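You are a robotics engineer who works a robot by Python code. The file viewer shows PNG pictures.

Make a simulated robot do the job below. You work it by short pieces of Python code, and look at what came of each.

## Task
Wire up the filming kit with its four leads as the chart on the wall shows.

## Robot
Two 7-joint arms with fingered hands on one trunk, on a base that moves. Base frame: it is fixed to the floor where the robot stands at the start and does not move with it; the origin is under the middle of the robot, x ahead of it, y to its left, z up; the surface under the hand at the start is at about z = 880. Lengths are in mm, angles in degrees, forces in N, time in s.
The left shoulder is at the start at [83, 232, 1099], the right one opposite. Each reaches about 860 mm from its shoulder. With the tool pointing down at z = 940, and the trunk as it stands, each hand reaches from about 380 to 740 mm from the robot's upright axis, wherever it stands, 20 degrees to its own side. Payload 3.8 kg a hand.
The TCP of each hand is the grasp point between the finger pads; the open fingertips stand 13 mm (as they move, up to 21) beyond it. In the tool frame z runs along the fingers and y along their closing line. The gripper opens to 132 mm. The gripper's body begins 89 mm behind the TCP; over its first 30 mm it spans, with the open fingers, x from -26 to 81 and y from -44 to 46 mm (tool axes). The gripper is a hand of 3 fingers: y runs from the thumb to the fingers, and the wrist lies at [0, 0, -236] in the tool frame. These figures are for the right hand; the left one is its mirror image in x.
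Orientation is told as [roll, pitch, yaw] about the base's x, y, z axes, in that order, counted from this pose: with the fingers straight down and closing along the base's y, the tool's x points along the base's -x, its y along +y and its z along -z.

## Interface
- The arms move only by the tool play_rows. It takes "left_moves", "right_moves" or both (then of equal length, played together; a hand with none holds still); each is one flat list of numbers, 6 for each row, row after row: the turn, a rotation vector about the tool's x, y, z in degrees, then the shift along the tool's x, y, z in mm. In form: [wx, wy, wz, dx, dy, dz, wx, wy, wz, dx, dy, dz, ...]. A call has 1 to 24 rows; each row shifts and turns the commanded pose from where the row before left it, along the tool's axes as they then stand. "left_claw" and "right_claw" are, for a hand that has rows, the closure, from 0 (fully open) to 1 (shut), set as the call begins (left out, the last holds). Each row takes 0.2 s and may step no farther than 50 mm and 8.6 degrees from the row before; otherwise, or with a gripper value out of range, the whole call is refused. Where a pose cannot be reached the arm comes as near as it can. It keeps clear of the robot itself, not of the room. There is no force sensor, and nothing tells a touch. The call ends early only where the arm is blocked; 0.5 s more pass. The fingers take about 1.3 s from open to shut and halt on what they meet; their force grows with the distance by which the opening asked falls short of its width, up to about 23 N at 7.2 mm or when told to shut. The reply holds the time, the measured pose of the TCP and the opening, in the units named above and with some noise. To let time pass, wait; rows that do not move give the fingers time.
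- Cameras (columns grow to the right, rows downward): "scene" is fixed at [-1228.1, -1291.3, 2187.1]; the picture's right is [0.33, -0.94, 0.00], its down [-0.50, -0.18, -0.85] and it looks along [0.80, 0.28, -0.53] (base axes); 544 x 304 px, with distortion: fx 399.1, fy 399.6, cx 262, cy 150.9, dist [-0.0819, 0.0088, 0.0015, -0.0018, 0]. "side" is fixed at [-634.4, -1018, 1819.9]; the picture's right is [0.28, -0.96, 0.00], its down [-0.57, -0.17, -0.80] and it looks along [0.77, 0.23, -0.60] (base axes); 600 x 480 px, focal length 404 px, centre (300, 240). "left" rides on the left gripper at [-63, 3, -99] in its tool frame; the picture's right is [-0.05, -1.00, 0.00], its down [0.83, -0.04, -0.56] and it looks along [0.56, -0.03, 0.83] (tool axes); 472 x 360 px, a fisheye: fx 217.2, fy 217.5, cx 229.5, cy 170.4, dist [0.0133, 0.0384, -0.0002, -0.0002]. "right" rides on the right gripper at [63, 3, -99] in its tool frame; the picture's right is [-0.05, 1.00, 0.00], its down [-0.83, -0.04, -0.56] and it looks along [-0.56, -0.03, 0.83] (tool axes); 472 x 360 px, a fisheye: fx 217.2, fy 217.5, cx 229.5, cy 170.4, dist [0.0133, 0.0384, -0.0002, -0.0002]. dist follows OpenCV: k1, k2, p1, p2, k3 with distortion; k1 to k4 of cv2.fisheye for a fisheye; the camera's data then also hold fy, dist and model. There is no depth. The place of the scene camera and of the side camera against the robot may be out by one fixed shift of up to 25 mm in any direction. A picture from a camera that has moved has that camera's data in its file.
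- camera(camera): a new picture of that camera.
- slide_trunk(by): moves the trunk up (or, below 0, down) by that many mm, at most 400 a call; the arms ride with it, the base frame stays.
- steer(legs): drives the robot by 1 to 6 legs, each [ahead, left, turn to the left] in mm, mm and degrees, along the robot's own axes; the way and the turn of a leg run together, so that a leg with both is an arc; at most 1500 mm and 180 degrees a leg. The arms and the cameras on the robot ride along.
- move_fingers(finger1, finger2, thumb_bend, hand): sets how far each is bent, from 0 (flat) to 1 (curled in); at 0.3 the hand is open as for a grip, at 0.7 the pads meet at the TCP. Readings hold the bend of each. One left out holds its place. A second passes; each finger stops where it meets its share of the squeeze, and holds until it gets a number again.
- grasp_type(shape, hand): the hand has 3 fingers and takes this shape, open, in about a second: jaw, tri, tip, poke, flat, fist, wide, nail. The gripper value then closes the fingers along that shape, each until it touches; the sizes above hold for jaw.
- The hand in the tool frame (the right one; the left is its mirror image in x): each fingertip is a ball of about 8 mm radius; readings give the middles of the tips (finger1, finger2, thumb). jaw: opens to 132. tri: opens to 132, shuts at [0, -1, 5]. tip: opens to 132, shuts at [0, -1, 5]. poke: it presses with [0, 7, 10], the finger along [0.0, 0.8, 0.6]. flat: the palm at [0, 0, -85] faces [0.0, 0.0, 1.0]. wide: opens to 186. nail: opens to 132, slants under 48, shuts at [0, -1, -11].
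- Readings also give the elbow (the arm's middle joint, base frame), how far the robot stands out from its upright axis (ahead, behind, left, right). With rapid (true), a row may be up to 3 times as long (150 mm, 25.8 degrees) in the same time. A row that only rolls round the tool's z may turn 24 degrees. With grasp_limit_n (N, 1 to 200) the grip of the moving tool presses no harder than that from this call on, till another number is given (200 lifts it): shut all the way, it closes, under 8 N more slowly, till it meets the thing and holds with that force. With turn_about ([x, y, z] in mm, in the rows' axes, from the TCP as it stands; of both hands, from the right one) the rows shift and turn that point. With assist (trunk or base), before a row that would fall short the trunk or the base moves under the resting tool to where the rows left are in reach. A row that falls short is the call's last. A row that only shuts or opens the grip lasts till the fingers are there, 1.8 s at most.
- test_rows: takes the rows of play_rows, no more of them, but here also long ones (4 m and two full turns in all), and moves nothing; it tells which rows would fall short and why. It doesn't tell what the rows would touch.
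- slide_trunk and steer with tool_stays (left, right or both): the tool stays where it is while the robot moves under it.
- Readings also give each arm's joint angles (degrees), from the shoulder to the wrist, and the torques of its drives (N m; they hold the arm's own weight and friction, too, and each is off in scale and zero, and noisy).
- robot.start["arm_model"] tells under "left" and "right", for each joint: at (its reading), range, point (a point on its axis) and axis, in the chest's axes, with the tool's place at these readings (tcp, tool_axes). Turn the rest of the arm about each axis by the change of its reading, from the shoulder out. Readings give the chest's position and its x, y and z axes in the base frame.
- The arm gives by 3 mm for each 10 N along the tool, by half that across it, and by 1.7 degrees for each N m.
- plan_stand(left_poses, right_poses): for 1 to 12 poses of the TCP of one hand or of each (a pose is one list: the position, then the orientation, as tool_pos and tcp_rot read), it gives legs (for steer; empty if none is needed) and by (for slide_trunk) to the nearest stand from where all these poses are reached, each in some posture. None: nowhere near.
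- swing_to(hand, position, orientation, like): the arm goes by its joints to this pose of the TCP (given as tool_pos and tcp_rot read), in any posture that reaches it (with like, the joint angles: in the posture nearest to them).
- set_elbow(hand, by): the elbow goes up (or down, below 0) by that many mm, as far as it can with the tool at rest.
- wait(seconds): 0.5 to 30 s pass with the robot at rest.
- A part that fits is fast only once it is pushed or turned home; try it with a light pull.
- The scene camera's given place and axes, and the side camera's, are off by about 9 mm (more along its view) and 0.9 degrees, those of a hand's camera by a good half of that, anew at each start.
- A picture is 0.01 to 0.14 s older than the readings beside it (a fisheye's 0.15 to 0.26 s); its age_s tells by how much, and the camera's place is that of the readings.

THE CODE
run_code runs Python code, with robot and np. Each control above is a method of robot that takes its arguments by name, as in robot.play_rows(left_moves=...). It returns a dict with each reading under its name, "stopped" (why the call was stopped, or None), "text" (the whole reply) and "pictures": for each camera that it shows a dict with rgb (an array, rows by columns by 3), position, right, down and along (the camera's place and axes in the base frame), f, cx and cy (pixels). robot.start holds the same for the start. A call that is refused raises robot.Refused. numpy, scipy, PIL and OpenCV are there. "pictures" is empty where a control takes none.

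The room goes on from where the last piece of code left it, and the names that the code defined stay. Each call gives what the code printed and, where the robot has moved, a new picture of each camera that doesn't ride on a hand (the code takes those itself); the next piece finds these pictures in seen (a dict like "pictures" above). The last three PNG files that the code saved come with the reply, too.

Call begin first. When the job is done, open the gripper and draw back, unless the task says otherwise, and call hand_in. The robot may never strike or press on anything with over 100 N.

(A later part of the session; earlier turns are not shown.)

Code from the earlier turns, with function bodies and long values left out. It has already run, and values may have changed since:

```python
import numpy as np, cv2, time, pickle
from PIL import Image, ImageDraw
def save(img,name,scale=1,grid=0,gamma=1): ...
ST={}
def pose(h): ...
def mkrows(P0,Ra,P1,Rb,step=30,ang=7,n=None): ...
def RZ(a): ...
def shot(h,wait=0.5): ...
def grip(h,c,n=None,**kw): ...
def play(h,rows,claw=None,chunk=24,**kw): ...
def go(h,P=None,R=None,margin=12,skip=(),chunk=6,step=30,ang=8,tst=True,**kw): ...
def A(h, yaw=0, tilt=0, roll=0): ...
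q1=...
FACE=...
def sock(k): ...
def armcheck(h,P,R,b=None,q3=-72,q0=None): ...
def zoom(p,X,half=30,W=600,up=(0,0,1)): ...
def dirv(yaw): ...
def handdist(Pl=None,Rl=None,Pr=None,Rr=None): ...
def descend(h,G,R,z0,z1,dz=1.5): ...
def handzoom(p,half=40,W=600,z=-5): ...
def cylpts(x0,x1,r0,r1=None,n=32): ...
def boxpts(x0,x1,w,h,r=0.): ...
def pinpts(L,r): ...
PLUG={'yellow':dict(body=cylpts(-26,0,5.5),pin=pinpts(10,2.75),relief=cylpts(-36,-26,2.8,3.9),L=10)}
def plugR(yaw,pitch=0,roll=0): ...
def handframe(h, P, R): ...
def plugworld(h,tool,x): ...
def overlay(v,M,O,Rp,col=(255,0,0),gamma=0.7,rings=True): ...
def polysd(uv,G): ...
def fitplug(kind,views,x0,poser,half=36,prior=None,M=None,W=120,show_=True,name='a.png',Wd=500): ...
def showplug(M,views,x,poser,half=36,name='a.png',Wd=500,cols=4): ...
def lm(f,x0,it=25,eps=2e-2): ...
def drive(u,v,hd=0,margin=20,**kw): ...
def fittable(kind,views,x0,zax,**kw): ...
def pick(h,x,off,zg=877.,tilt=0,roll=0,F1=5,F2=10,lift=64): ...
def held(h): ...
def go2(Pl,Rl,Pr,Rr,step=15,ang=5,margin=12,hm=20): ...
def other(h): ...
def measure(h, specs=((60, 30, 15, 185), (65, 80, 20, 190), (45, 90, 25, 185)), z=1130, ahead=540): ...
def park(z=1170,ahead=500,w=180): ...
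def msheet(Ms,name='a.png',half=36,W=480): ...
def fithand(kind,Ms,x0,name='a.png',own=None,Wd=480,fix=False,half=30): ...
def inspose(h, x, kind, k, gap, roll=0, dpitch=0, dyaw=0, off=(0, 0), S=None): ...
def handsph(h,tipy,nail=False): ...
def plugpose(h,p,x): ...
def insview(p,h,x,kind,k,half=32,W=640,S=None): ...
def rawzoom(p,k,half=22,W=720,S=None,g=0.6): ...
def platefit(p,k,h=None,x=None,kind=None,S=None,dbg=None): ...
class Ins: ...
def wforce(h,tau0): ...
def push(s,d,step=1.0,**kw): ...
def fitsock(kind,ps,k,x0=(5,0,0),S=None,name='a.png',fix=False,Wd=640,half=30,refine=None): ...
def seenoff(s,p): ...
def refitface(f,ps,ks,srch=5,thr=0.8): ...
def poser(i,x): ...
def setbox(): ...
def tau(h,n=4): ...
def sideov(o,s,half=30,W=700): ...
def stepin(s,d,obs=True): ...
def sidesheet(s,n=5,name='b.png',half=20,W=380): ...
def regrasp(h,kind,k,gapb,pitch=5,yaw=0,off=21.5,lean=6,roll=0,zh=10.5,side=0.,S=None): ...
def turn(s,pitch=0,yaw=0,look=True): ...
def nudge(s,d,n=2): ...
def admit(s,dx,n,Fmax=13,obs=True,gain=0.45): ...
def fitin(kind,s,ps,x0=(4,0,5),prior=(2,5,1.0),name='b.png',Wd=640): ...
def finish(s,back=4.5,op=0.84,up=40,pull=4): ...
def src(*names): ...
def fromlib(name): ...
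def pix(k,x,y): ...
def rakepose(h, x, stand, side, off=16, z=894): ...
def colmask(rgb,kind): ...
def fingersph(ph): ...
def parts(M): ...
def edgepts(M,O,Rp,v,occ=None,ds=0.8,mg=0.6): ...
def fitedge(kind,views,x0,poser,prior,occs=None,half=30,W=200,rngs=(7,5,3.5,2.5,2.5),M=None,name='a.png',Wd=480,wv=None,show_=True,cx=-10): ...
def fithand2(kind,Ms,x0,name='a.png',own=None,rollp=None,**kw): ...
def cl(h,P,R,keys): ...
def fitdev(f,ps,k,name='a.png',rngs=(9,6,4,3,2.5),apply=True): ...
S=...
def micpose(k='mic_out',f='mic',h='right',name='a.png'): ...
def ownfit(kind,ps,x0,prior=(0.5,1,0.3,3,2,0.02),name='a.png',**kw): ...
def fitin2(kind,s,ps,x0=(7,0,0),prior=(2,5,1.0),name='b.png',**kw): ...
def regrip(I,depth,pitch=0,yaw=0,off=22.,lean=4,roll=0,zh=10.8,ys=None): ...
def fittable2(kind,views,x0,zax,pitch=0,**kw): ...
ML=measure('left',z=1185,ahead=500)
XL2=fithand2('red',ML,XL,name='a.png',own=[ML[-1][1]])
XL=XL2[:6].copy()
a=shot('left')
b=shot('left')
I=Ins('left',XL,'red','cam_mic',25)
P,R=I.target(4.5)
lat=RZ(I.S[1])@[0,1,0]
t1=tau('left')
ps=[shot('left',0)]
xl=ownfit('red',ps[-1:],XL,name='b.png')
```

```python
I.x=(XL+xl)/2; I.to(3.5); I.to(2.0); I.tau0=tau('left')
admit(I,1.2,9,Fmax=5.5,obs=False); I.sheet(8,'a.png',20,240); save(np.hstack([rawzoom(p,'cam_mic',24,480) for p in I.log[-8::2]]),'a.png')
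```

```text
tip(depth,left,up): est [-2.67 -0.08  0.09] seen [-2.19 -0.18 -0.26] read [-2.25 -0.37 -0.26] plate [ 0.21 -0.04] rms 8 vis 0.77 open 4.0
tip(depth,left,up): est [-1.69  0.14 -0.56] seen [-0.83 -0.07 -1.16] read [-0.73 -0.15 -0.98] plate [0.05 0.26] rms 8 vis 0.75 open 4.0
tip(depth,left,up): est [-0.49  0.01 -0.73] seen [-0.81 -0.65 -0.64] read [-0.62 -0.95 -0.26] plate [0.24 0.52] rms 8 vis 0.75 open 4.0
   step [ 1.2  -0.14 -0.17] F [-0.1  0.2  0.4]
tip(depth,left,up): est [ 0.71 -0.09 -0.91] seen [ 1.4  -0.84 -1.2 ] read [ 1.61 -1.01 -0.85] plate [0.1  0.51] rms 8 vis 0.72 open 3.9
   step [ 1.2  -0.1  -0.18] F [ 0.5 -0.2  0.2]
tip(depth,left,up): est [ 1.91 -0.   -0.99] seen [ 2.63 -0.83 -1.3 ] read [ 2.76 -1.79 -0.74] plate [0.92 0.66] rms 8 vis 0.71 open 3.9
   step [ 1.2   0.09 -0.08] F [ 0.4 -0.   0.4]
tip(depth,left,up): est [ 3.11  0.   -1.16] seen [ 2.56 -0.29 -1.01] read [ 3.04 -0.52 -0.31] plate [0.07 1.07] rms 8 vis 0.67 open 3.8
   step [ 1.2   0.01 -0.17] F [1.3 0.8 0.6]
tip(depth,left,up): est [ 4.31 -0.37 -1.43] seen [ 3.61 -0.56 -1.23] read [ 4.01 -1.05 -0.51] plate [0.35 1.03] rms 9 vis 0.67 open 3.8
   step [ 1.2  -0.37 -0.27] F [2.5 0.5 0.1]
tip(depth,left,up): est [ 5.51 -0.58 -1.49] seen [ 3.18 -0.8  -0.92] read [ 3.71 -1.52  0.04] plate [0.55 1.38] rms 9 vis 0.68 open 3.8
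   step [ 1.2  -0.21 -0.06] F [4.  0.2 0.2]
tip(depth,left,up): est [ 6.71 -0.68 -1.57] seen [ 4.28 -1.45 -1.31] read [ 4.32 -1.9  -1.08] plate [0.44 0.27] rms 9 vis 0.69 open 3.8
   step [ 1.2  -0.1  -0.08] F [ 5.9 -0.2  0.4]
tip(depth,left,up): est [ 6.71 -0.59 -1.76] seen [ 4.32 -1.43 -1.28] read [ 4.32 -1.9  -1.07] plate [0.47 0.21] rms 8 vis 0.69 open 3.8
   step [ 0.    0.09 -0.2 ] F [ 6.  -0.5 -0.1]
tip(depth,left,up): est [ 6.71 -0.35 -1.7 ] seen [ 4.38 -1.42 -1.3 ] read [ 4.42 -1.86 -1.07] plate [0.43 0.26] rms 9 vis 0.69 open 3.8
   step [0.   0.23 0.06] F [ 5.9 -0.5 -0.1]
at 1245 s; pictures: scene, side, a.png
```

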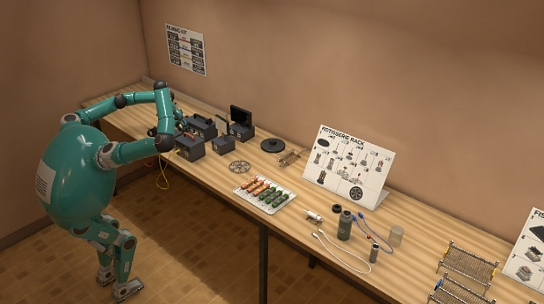

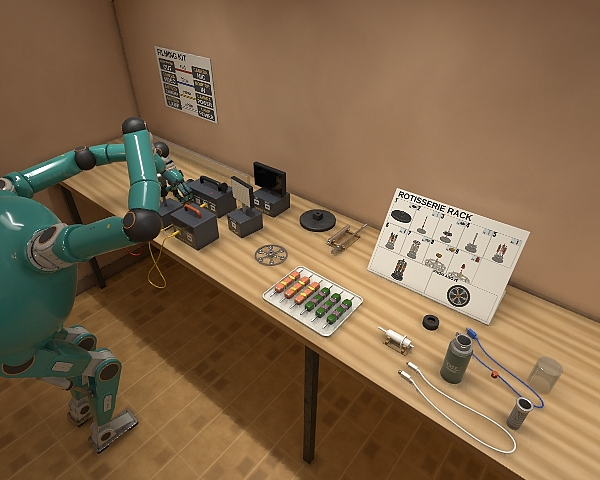

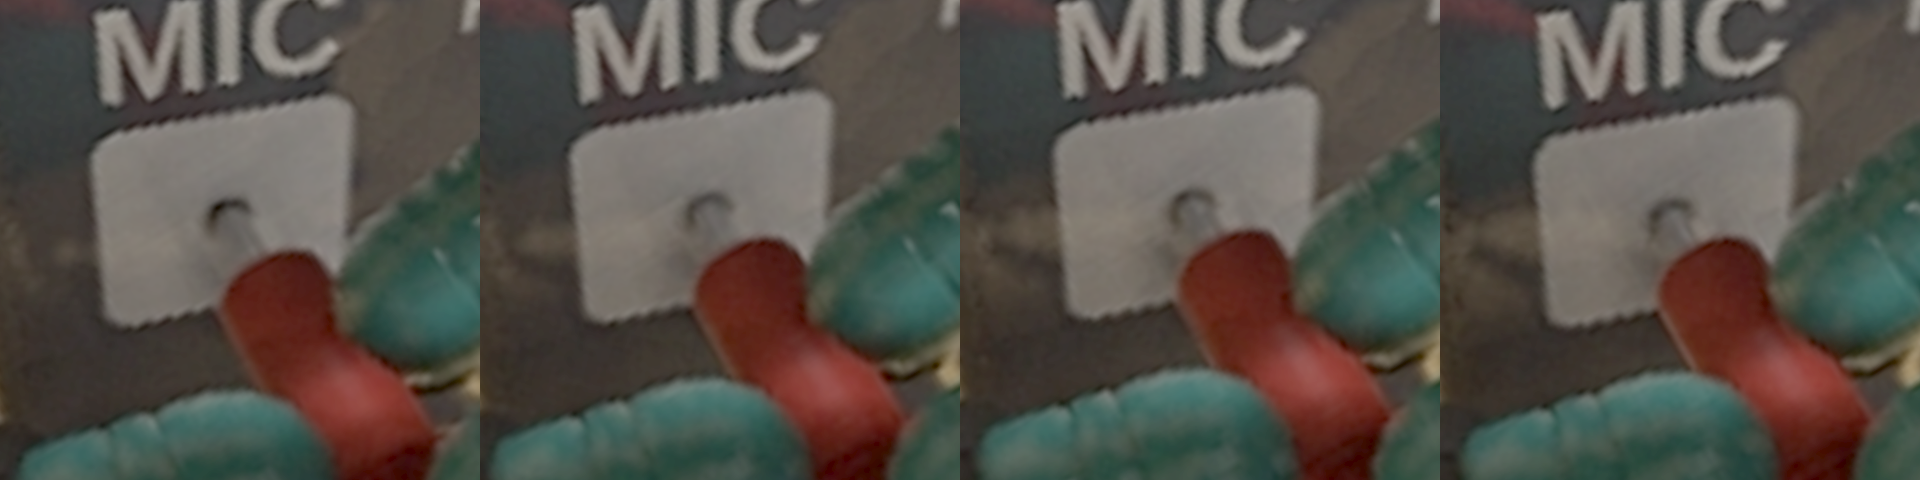

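```python
print(I.nudge((-1.8,0,0)).round(1)); I.look(False)
print(fitin2('red',I,I.log[-2:],(3.5,2,2),prior=(2,5,5),name='b.png',Wd=640)); x_=ownfit('red',I.log[-1:],I.x,name='c.png')
O,Rp=plugworld('left',I.log[-1]['toolf'],x_); d=RZ(I.S[1]).T@Rp[:,0]; print('yaw,pitch from hand',np.degrees([np.arctan2(d[1],d[0]),np.arcsin(d[2])]).round(1), RZ(I.S[1]).T@(O+Rp[:,0]*14-I.S[0]-seenoff(I,I.log[-1])))
```

```text
[ 3.3  0.1 -0.3]
tip(depth,left,up): est [ 4.91 -0.35 -1.7 ] seen [ 4.53 -0.99 -1.32] read [ 4.87 -1.47 -0.7 ] plate [0.36 0.89] rms 9 vis 0.66 open 3.8
[2.99726768 1.53197544 1.06290465]
own [20.88  3.2   9.07  4.45 -0.8  -0.  ] tip [34.84  4.29  8.87] was [35.14  3.96  8.62]
yaw,pitch from hand [0.9 1.1] [ 4.58543561 -0.68324605 -1.51686683]
at 1246 s; pictures: scene, side, b.png, c.png
```

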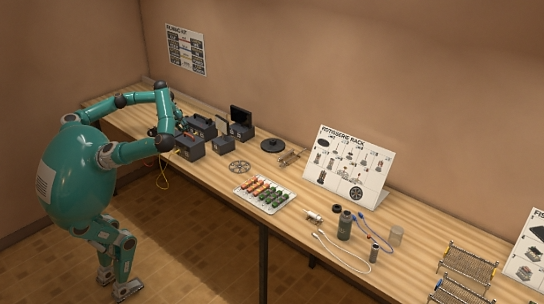

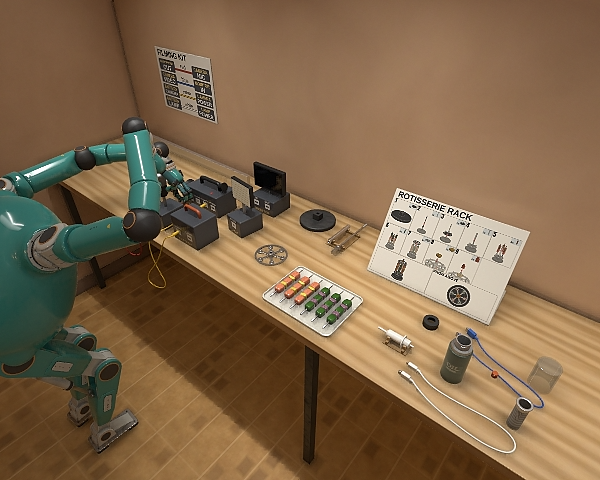

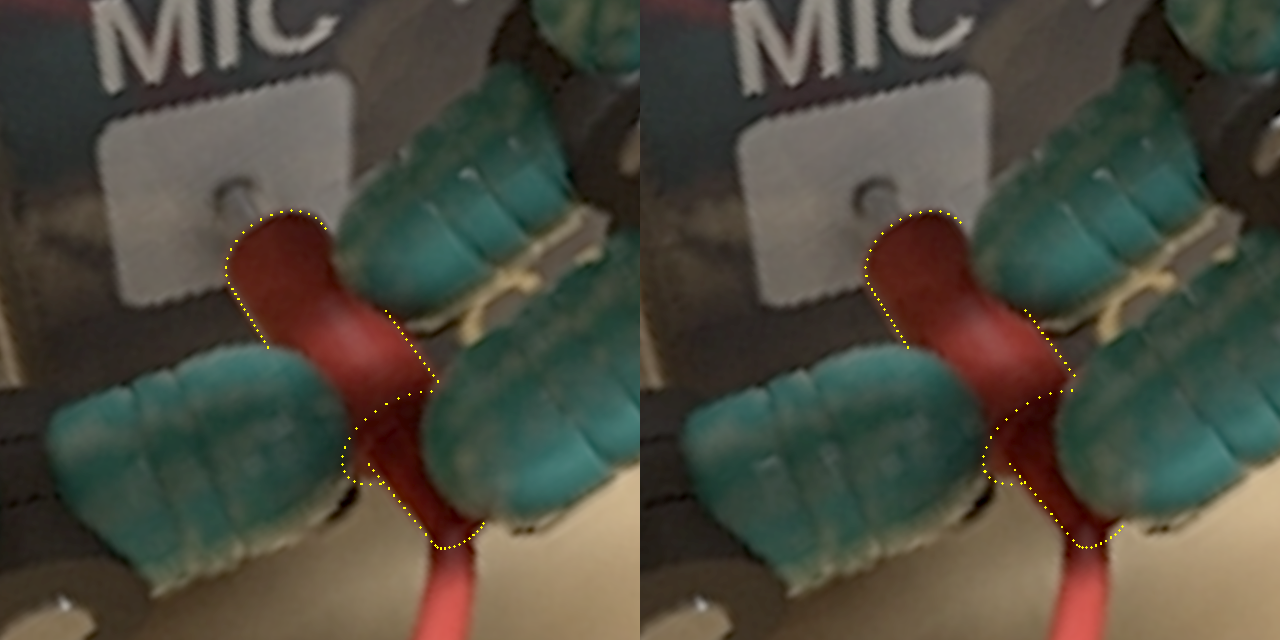

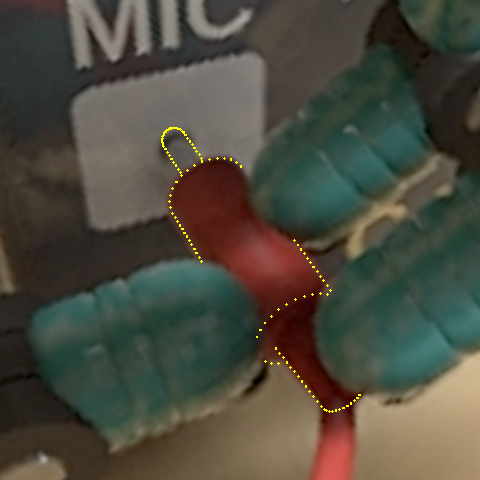

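```python
def st(d,I_=None):
    s=I_ or I; f=s.nudge(d); s.f=f; s.look(False); print('   step',d,'F',f.round(1))
for d in[(0.8,0.3,0.6),(0,0.4,0.6),(0.8,0,0),(0,0.4,0.5),(0.8,0,0)]: st(d)
print(fitin2('red',I,I.log[-1:],(3.5,1,1),prior=(2,5,5),name='b.png',Wd=640))
```

```text
tip(depth,left,up): est [ 5.71 -0.05 -1.1 ] seen [ 4.65 -1.22 -1.33] read [ 5.01 -1.68 -0.69] plate [0.34 0.92] rms 9 vis 0.67 open 3.8
   step (0.8, 0.3, 0.6) F [3.9 0.1 0.2]
tip(depth,left,up): est [ 5.71  0.35 -0.5 ] seen [ 4.58 -0.74 -0.64] read [ 4.57 -0.81 -0.63] plate [0.07 0.01] rms 8 vis 0.66 open 3.7
   step (0, 0.4, 0.6) F [3.1 0.7 0.8]
tip(depth,left,up): est [ 6.51  0.35 -0.5 ] seen [ 5.04 -0.76 -0.83] read [ 5.02 -0.83 -0.84] plate [ 0.07 -0.03] rms 8 vis 0.65 open 3.7
   step (0.8, 0, 0) F [4.5 0.4 0.7]
tip(depth,left,up): est [ 6.51  0.75 -0.  ] seen [4.48 0.08 0.27] read [ 4.5  -0.83  0.67] plate [0.91 0.41] rms 7 vis 0.64 open 3.7
   step (0, 0.4, 0.5) F [3.9 1.  1. ]
tip(depth,left,up): est [ 7.31  0.75 -0.  ] seen [ 5.67  0.02 -0.01] read [5.93 0.03 0.31] plate [-0.1   0.53] rms 9 vis 0.60 open 3.7
   step (0.8, 0, 0) F [3.5 0.6 0.3]
[ 4.36704292 -0.45312528 -0.62908475]
at 1254 s; pictures: scene, side, b.png
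```

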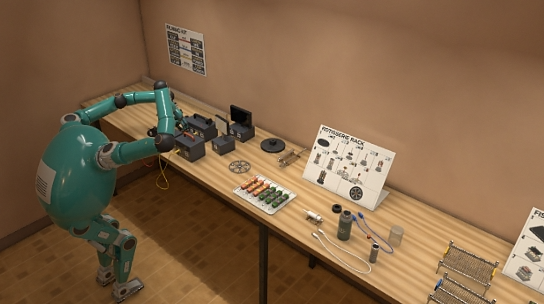

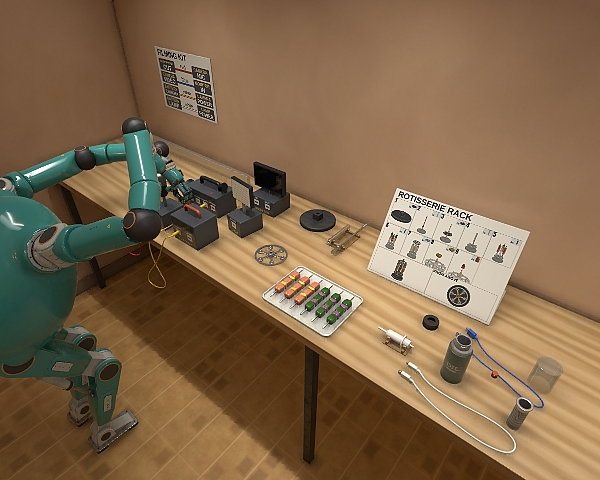

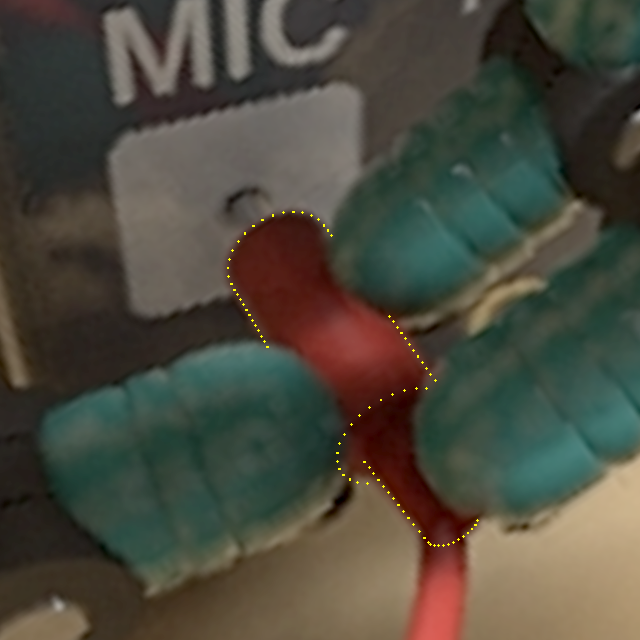

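```python
admit(I,1.2,6,Fmax=6.5,obs=False,gain=0.15)
print(fitin2('red',I,I.log[-1:],(8,0,0),prior=(2,5,5),name='b.png',Wd=640)); x_=ownfit('red',I.log[-1:],I.x,show_=False)
```

```text
tip(depth,left,up): est [ 8.51  0.66 -0.05] seen [ 7.2   0.16 -0.  ] read [7.43 0.32 0.21] plate [-0.24  0.41] rms 9 vis 0.55 open 3.7
   step [ 1.2  -0.09 -0.04] F [4.3 0.6 0.1]
tip(depth,left,up): est [ 9.71  0.56 -0.07] seen [7.37 0.16 0.08] read [7.59 0.26 0.29] plate [-0.19  0.39] rms 9 vis 0.54 open 3.7
   step [ 1.2  -0.09 -0.02] F [5.6 0.6 0.2]
tip(depth,left,up): est [10.91  0.48 -0.1 ] seen [ 7.68 -0.23 -0.08] read [8.33 0.1  0.56] plate [-0.56  1.19] rms 9 vis 0.51 open 3.9
   step [ 1.2  -0.08 -0.03] F [ 7.8 -1.1 -0.8]
tip(depth,left,up): est [10.91  0.64  0.02] seen [ 7.66 -0.2  -0.07] read [8.31 0.15 0.56] plate [-0.59  1.17] rms 9 vis 0.51 open 3.9
   step [0.   0.16 0.12] F [ 7.7 -1.1 -1. ]
tip(depth,left,up): est [10.91  0.8   0.17] seen [ 7.75 -0.29  0.15] read [8.43 0.06 0.81] plate [-0.6   1.23] rms 10 vis 0.50 open 3.9
   step [0.   0.16 0.14] F [ 7.7 -0.9  0. ]
tip(depth,left,up): est [10.91  0.94  0.16] seen [ 7.77 -0.28  0.17] read [8.44 0.05 0.82] plate [-0.58  1.21] rms 9 vis 0.50 open 3.9
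   step [ 0.    0.14 -0.  ] F [ 7.9 -1.2 -0.3]
[ 4.99298718 -1.99788168 -5.81431386]
own [20.42  3.15  8.66  4.17 -3.37  0.  ] tip [34.36  4.16  7.83] was [35.14  3.96  8.62]
at 1262 s; pictures: scene, side, b.png
```

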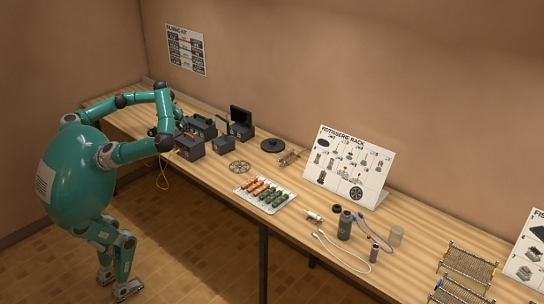

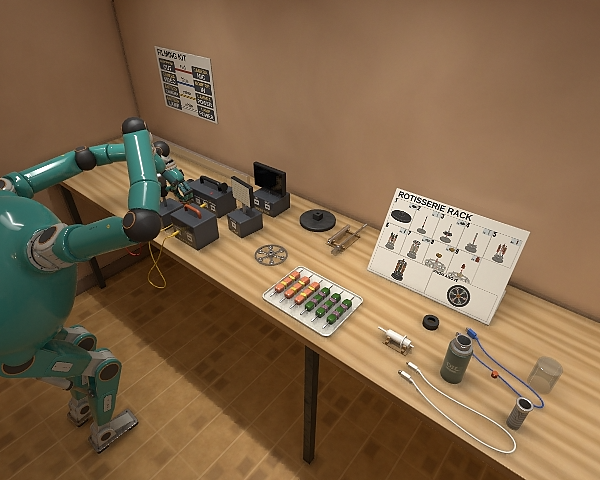

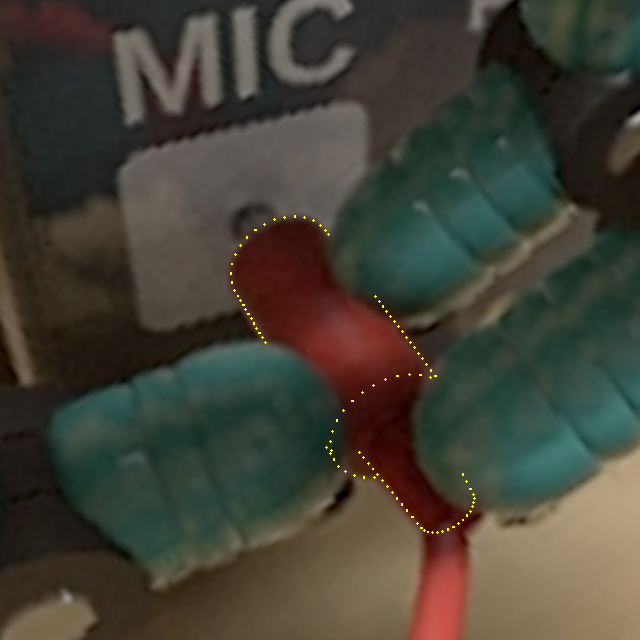

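```python
print(I.nudge((-2.6,0,0)).round(1)); grip('left',0.86); I.look(False); I.look(False)
xs=fitin2('red',I,I.log[-2:],(6,0,0),prior=(2,5,3),name='b.png',Wd=640); print(xs)
```

```text
[1.8 0.  0.1]
tip(depth,left,up): est [8.31 0.94 0.16] seen [ 7.82 -0.02  0.34] read [ 8.21 -0.12  0.86] plate [-0.04  0.85] rms 10 vis 0.65 open 17.8
tip(depth,left,up): est [8.31 0.94 0.16] seen [7.8  0.01 0.34] read [ 8.18 -0.03  0.81] plate [-0.1   0.79] rms 11 vis 0.65 open 17.8
[7.13323395 0.54092948 1.19777331]
at 1266 s; pictures: scene, side, b.png
```

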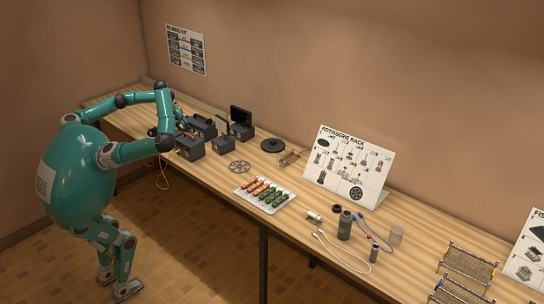

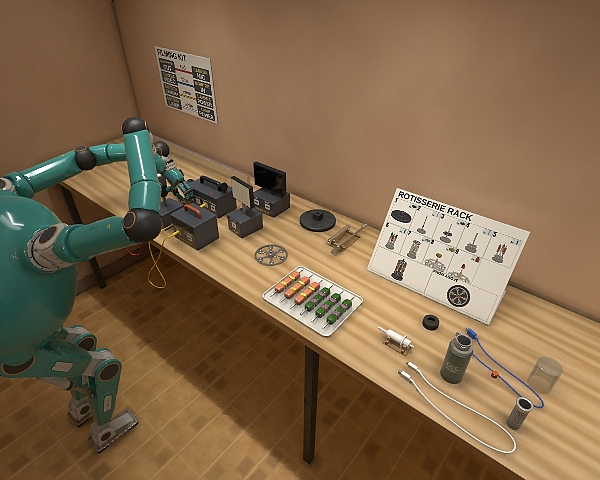

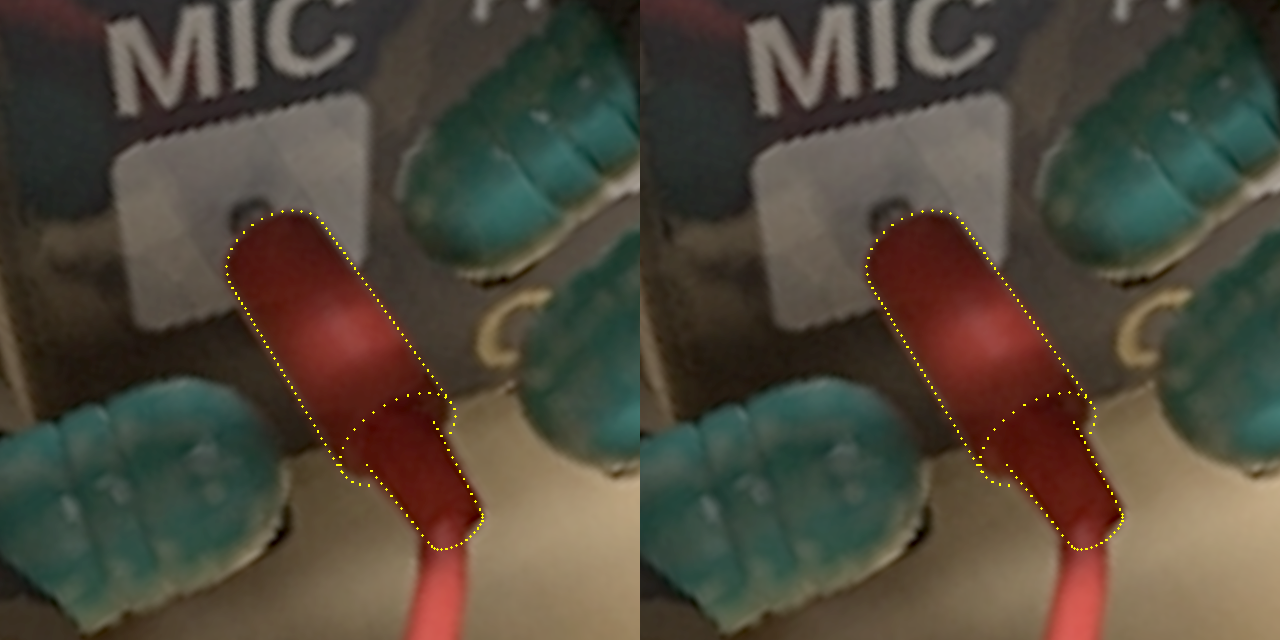

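```python
J=regrip(I,7.1,0.5,0.3,roll=25,ys=2.0)
admit(J,1.3,7,Fmax=12.5,obs=False,gain=0.3); J.sheet(4,'a.png',26,480)
```

```text
clear when home (1.5, 'cam', [12, 32, -16])
tip(depth,left,up): est [ 8.51 -1.89  0.93] seen [ 8.51 -1.89  0.93] read [ 8.88 -1.97  1.4 ] plate [-0.06  0.78] rms 11 vis 0.63 open 17.8
tip(depth,left,up): est [7.34 0.57 0.26] seen [7.31 0.65 0.35] read [7.91 0.54 1.14] plate [-0.05  1.27] rms 9 vis 0.61 open 17.8
tip(depth,left,up): est [ 7.06 -0.24 -0.04] seen [ 7.14 -0.27 -0.1 ] read [ 7.58 -0.38  0.5 ] plate [-0.01  0.94] rms 9 vis 0.65 open 17.8
tip(depth,left,up): est [ 7.06 -0.24 -0.04] seen [ 7.1  -0.19  0.07] read [ 7.57 -0.34  0.72] plate [0.02 1.03] rms 8 vis 0.55 open 5.0
[-0.1 -0.1 -0.3]
tip(depth,left,up): est [ 7.06 -0.24 -0.04] seen [ 7.17 -0.16  0.18] read [ 7.59 -0.23  0.73] plate [-0.04  0.87] rms 7 vis 0.54 open 3.2
[ 0.1  0.1 -0.4] [[-11.8, 6.6, -10.9], [12.2, 8.3, -11.0], [0.5, -12.1, -12.3]]
tip(depth,left,up): est [ 8.36 -0.18  0.21] seen [ 7.35 -0.39  0.24] read [ 7.79 -0.41  0.81] plate [-0.1   0.92] rms 7 vis 0.53 open 3.1
   step [1.3  0.05 0.25] F [ 2.8 -0.4 -0.3]
tip(depth,left,up): est [ 9.66 -0.06  0.29] seen [ 7.47 -0.34 -0.08] read [ 7.92 -0.38  0.5 ] plate [-0.09  0.94] rms 7 vis 0.54 open 3.1
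   step [1.3  0.13 0.08] F [ 4.5 -0.3 -1.2]
tip(depth,left,up): est [10.96  0.04  0.64] seen [ 7.93 -0.78  0.07] read [ 7.96 -0.77  0.1 ] plate [-0.02  0.06] rms 8 vis 0.55 open 3.1
   step [1.3  0.1  0.36] F [ 7.5 -0.9 -0.8]
tip(depth,left,up): est [12.26  0.31  0.89] seen [ 7.78 -0.89  0.83] read [ 7.81 -0.22  0.63] plate [-0.69 -0.17] rms 9 vis 0.53 open 3.1
   step [1.3  0.27 0.24] F [10.  -1.6 -0.3]
tip(depth,left,up): est [13.56  0.79  0.98] seen [ 9.47 -0.9   0.38] read [ 9.55 -0.39  0.3 ] plate [-0.53 -0.02] rms 10 vis 0.49 open 3.1
   step [1.3  0.48 0.09] F [12.  -1.6 -0.2]
tip(depth,left,up): est [14.86  1.28  1.05] seen [10.4  -0.44  0.69] read [10.76 -0.02  0.98] plate [-0.52  0.6 ] rms 9 vis 0.42 open 2.6
   step [1.3  0.49 0.07] F [12.2 -1.2 -0.5]
tip(depth,left,up): est [16.16  1.65  1.2 ] seen [11.8  -0.37  1.07] read [12.4  -0.24  1.73] plate [-0.3   1.18] rms 7 vis 0.36 open 2.6
   step [1.3  0.37 0.15] F [11.9 -2.1 -0.7]
at 1285 s; pictures: scene, side, a.png
```

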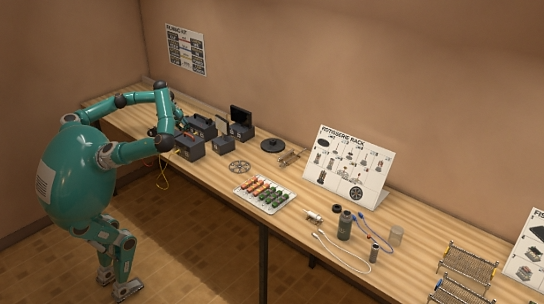

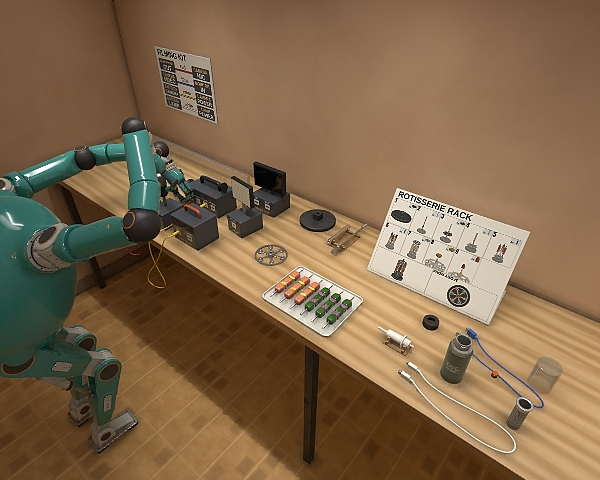

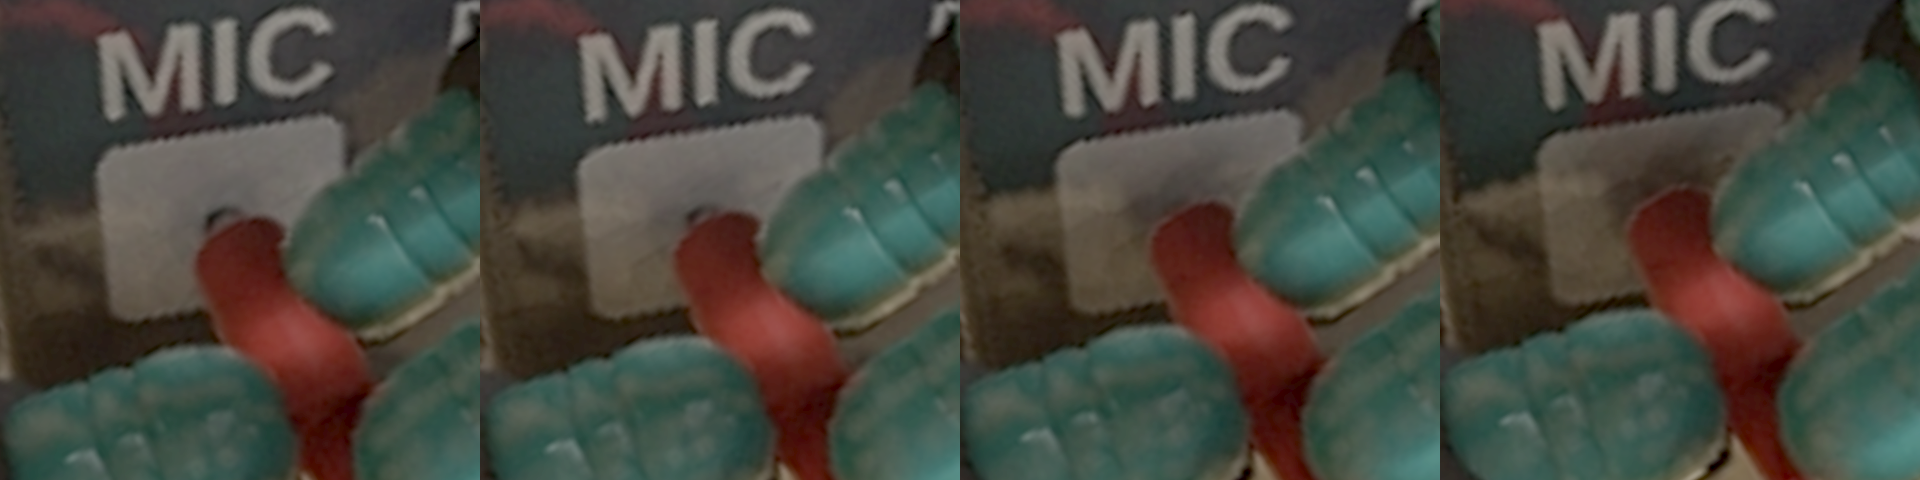

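```python
for i in range(4):
    if J.f[0]<14: st((1.2,-0.15,-0.1),J)
J.sheet(4,'a.png',26,480); print(fitin2('red',J,J.log[-1:],(13,0,0),prior=(3,5,1.5),name='b.png',Wd=640)); x_=ownfit('red',J.log[-1:],J.x,show_=False)
```

```text
tip(depth,left,up): est [17.36  1.5   1.1 ] seen [13.7  -0.25  1.51] read [13.86 -0.02  1.63] plate [-0.28  0.26] rms 7 vis 0.32 open 2.3
   step (1.2, -0.15, -0.1) F [ 9.9 -1.  -0.5]
tip(depth,left,up): est [18.56  1.35  1.  ] seen [15.72 -0.14  0.76] read [16.15 -0.17  1.26] plate [-0.11  0.87] rms 6 vis 0.28 open 2.3
   step (1.2, -0.15, -0.1) F [ 9.9 -0.8 -1.1]
tip(depth,left,up): est [19.76  1.2   0.9 ] seen [16.11 -0.02  1.14] read [16.72  0.42  1.67] plate [-0.63  1.07] rms 6 vis 0.24 open 2.3
   step (1.2, -0.15, -0.1) F [11.4 -1.1 -0.3]
tip(depth,left,up): est [20.96  1.05  0.8 ] seen [16.3  -0.24  0.98] read [16.97  0.28  1.55] plate [-0.72  1.17] rms 5 vis 0.24 open 2.3
   step (1.2, -0.15, -0.1) F [13.8 -2.8 -1.5]
[14.70340321 -0.00946505 -1.15846059]
own [21.72  2.23  9.14 -0.7  -4.5   0.  ] tip [35.68  2.06  8.04] was [35.97  2.    8.29]
at 1292 s; pictures: scene, side, a.png, b.png
```

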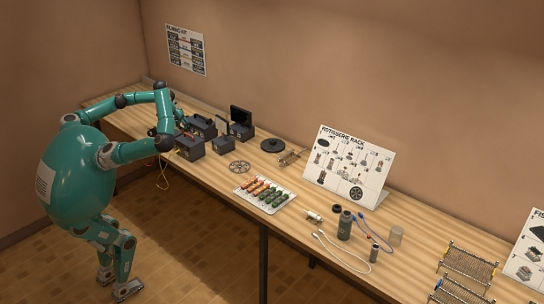

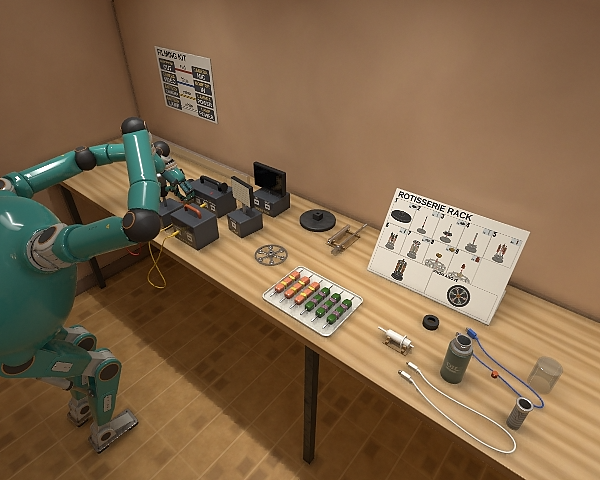

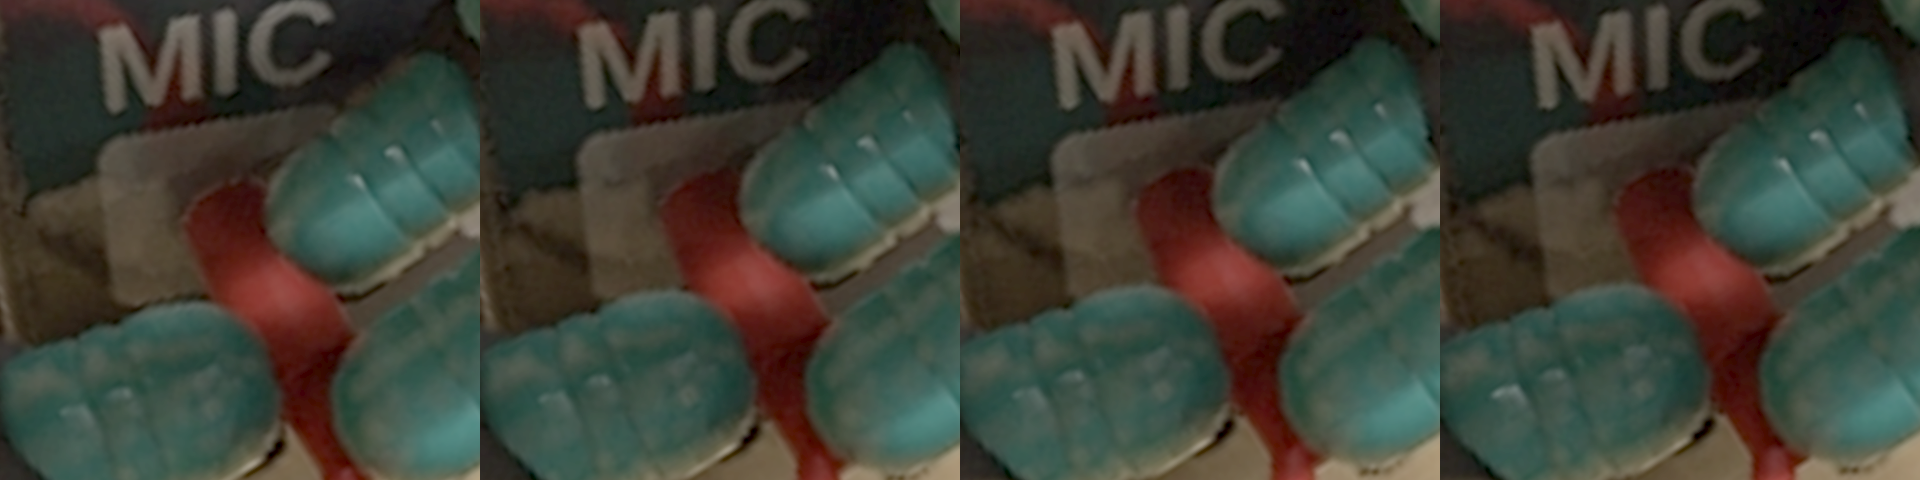

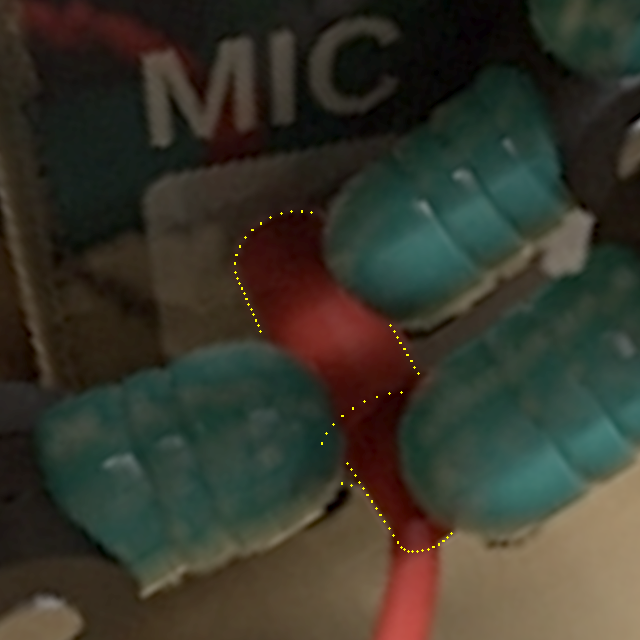

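```python
p=finish(J,back=5,op=0.82,up=35,pull=4)
go('left',[640,200,985],A('left',0,0,25),step=10,margin=6); q1=shot('left')
go('left',[655,250,965],A('left',-75,10,0),step=12,margin=8); grip('left',0.4); q2=shot('left')
S=sock('cam_mic')[0]
save(np.hstack([zoom(q,S+[-12,0,0],35,640)['rgb'] for q in(p,q1,q2)]),'a.png',gamma=0.6); save(q2['rgb'][::-1,::-1],'b.png',2,gamma=0.7)
```

```text
unload [ 4.9 -0.6 -1.7]
pull [ 1.7  1.  -2. ]
pull [ 0.3  1.1 -0.6]
pull [-3.3  0.5 -2.3]
tip(depth,left,up): est [12.96  1.05  0.8 ] seen [14.87  0.47  1.14] read [15.38  0.34  1.76] plate [-0.03  1.07] rms 6 vis 0.27 open 2.3
back [-1.2  0.3 -2.6]
Traceback (most recent call last):
  File "code167", line 2, in <module>
    go('left',[640,200,985],A('left',0,0,25),step=10,margin=6); q1=shot('left')
    ~~^^^^^^^^^^^^^^^^^^^^^^^^^^^^^^^^^^^^^^^^^^^^^^^^^^^^^^^^
Halt: path too near: (5.6, 'cam', [12, 38, -15])
at 1302 s; pictures: scene, side
```

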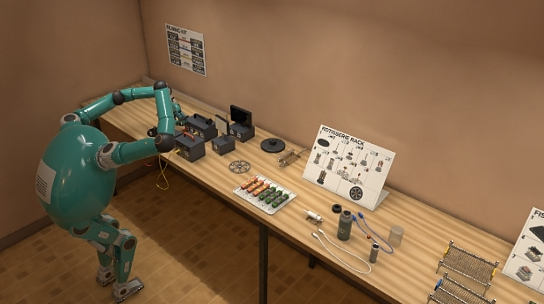

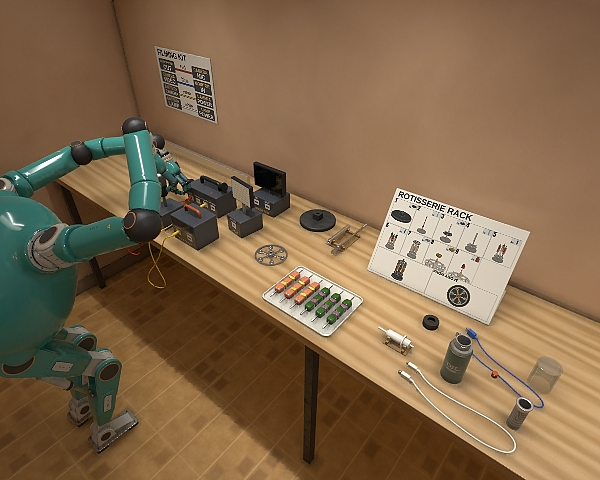

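```python
go('left',[640,200,985],A('left',0,0,25),step=10,margin=4); q1=shot('left')
go('left',[645,250,990],A('left',-40,10,5),step=12,margin=8); grip('left',0.45)
go('left',[640,225,990],A('left',-80,0,0),step=12,margin=8); q2=shot('left')
S=sock('cam_mic')[0]
save(np.hstack([zoom(q,S+[-12,0,0],35,640)['rgb'] for q in(p,q1,q2)]),'a.png',gamma=0.6); save(q2['rgb'][::-1,::-1],'b.png',2,gamma=0.7)
```

```text
move off by [0.5 1.1 2.8] 0.3
at 1309 s; pictures: scene, side, a.png, b.png
```

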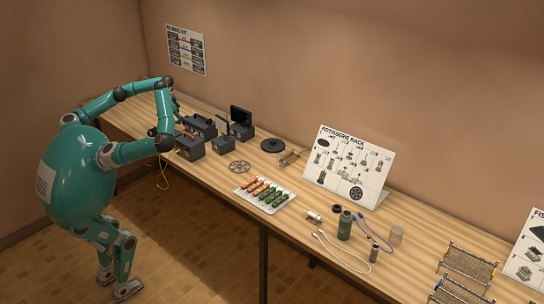

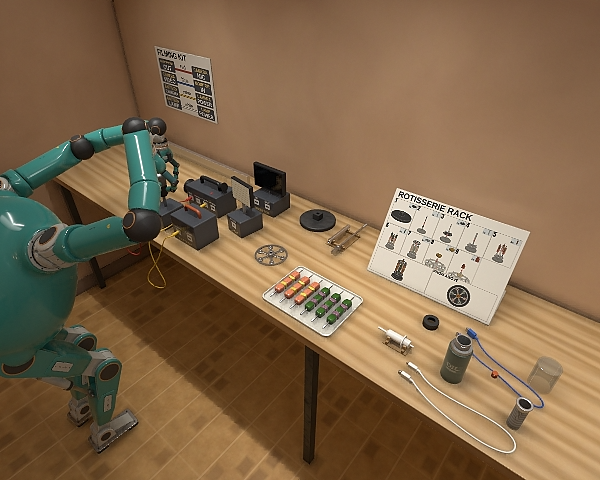

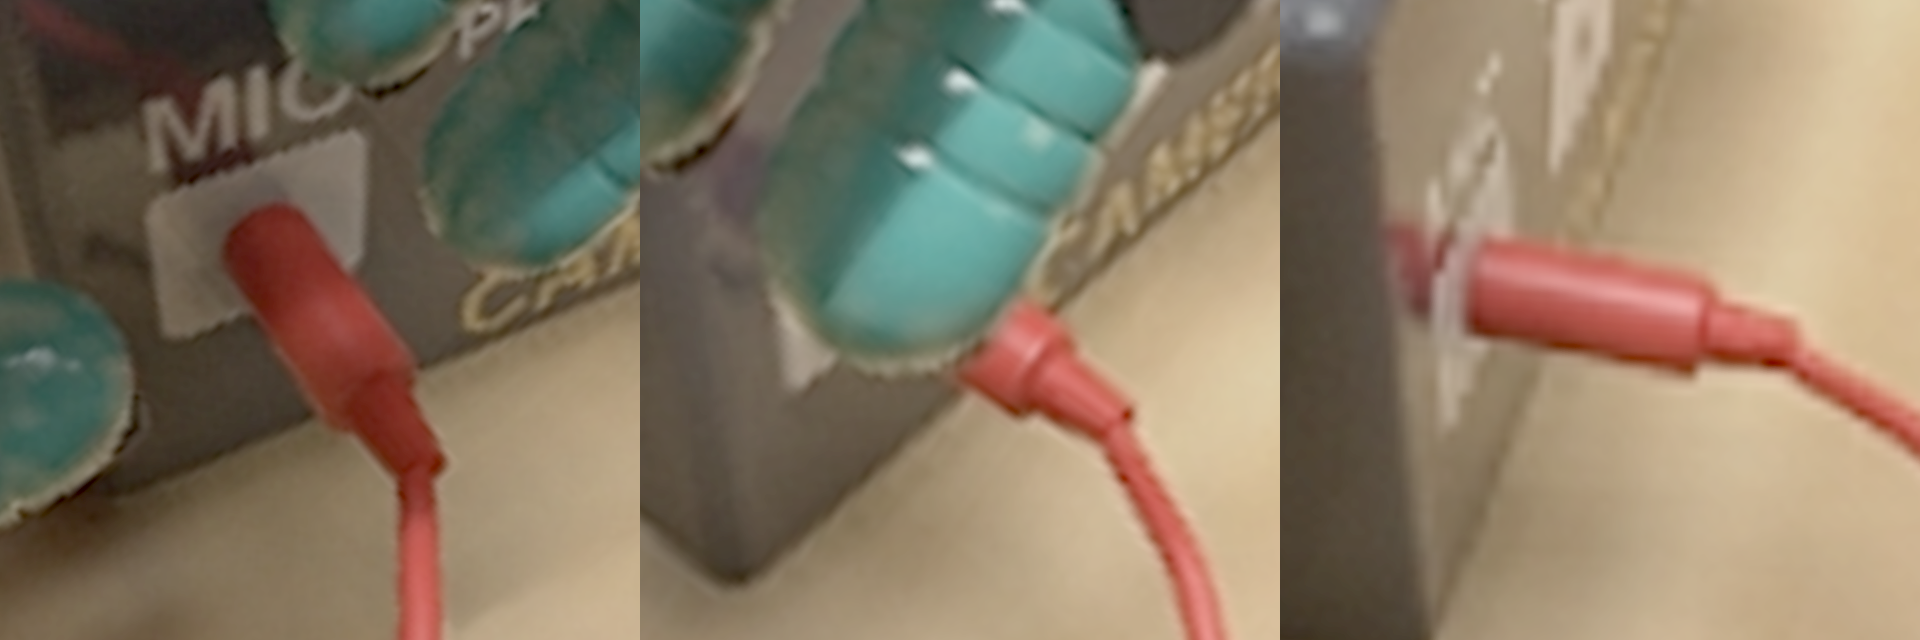

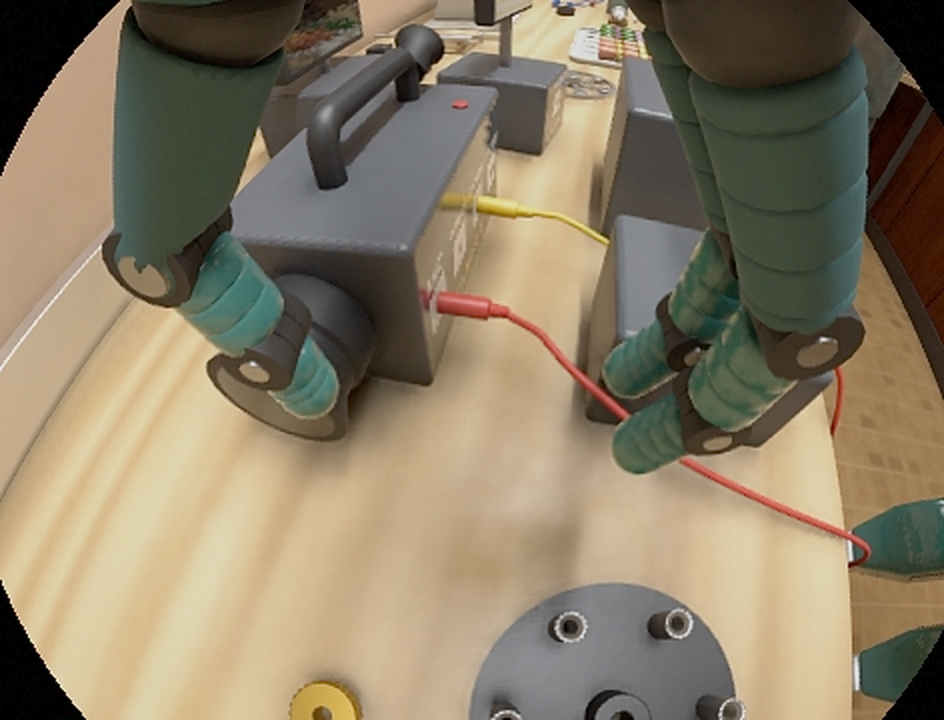

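```python
def gapfit(kind,k,ps,name='a.png',g0=0.3):
    S0,yaw=sock(k); Q=RZ(yaw); Mp={'body':boxpts(0,0.1,28,25,3.),'L':0}
    a=fitedge('white',ps,[0,0,0],lambda i,x:(S0+Q@x,Q),[2,.7,.7],None,M=Mp,name='t1.png',rngs=(5,3.5,2.5,2.5),Wd=560,cx=-8)
    M={kk:v for kk,v in PLUG[kind].items() if kk not in('pin','_eq')}
    x=fitedge(kind,ps,[g0,0,0,0],lambda i,x:(S0+Q@(a+[-x[0],0,x[3]]),plugR(yaw+x[1],x[2])),[2,1,1,.3],None,M=M,name='t2.png',Wd=560,cx=-8)
    save(np.vstack([np.array(Image.open(n).convert('RGB')) for n in('t1.png','t2.png')]),name); print(k,'plate off',a.round(2),'gap %.2f'%x[0],'yaw,pitch,dz',x[1:].round(2)); return x[0]
go('left',[668,215,1000],A('left',-85,0,0),step=12,margin=8); q3=shot('left')
gapfit('red','cam_mic',[q2,q3]); gapfit('yellow','cam_pow',[q2,q3],'b.png')
```

```text
cam_mic plate off [ 0.52 -0.65 -0.57] gap -1.66 yaw,pitch,dz [0.09 0.34 1.19]
cam_pow plate off [ 1.07 -1.    1.1 ] gap 0.34 yaw,pitch,dz [-1.5   2.43 -0.15]
at 1311 s; pictures: scene, side, t1.png, t2.png, b.png
```

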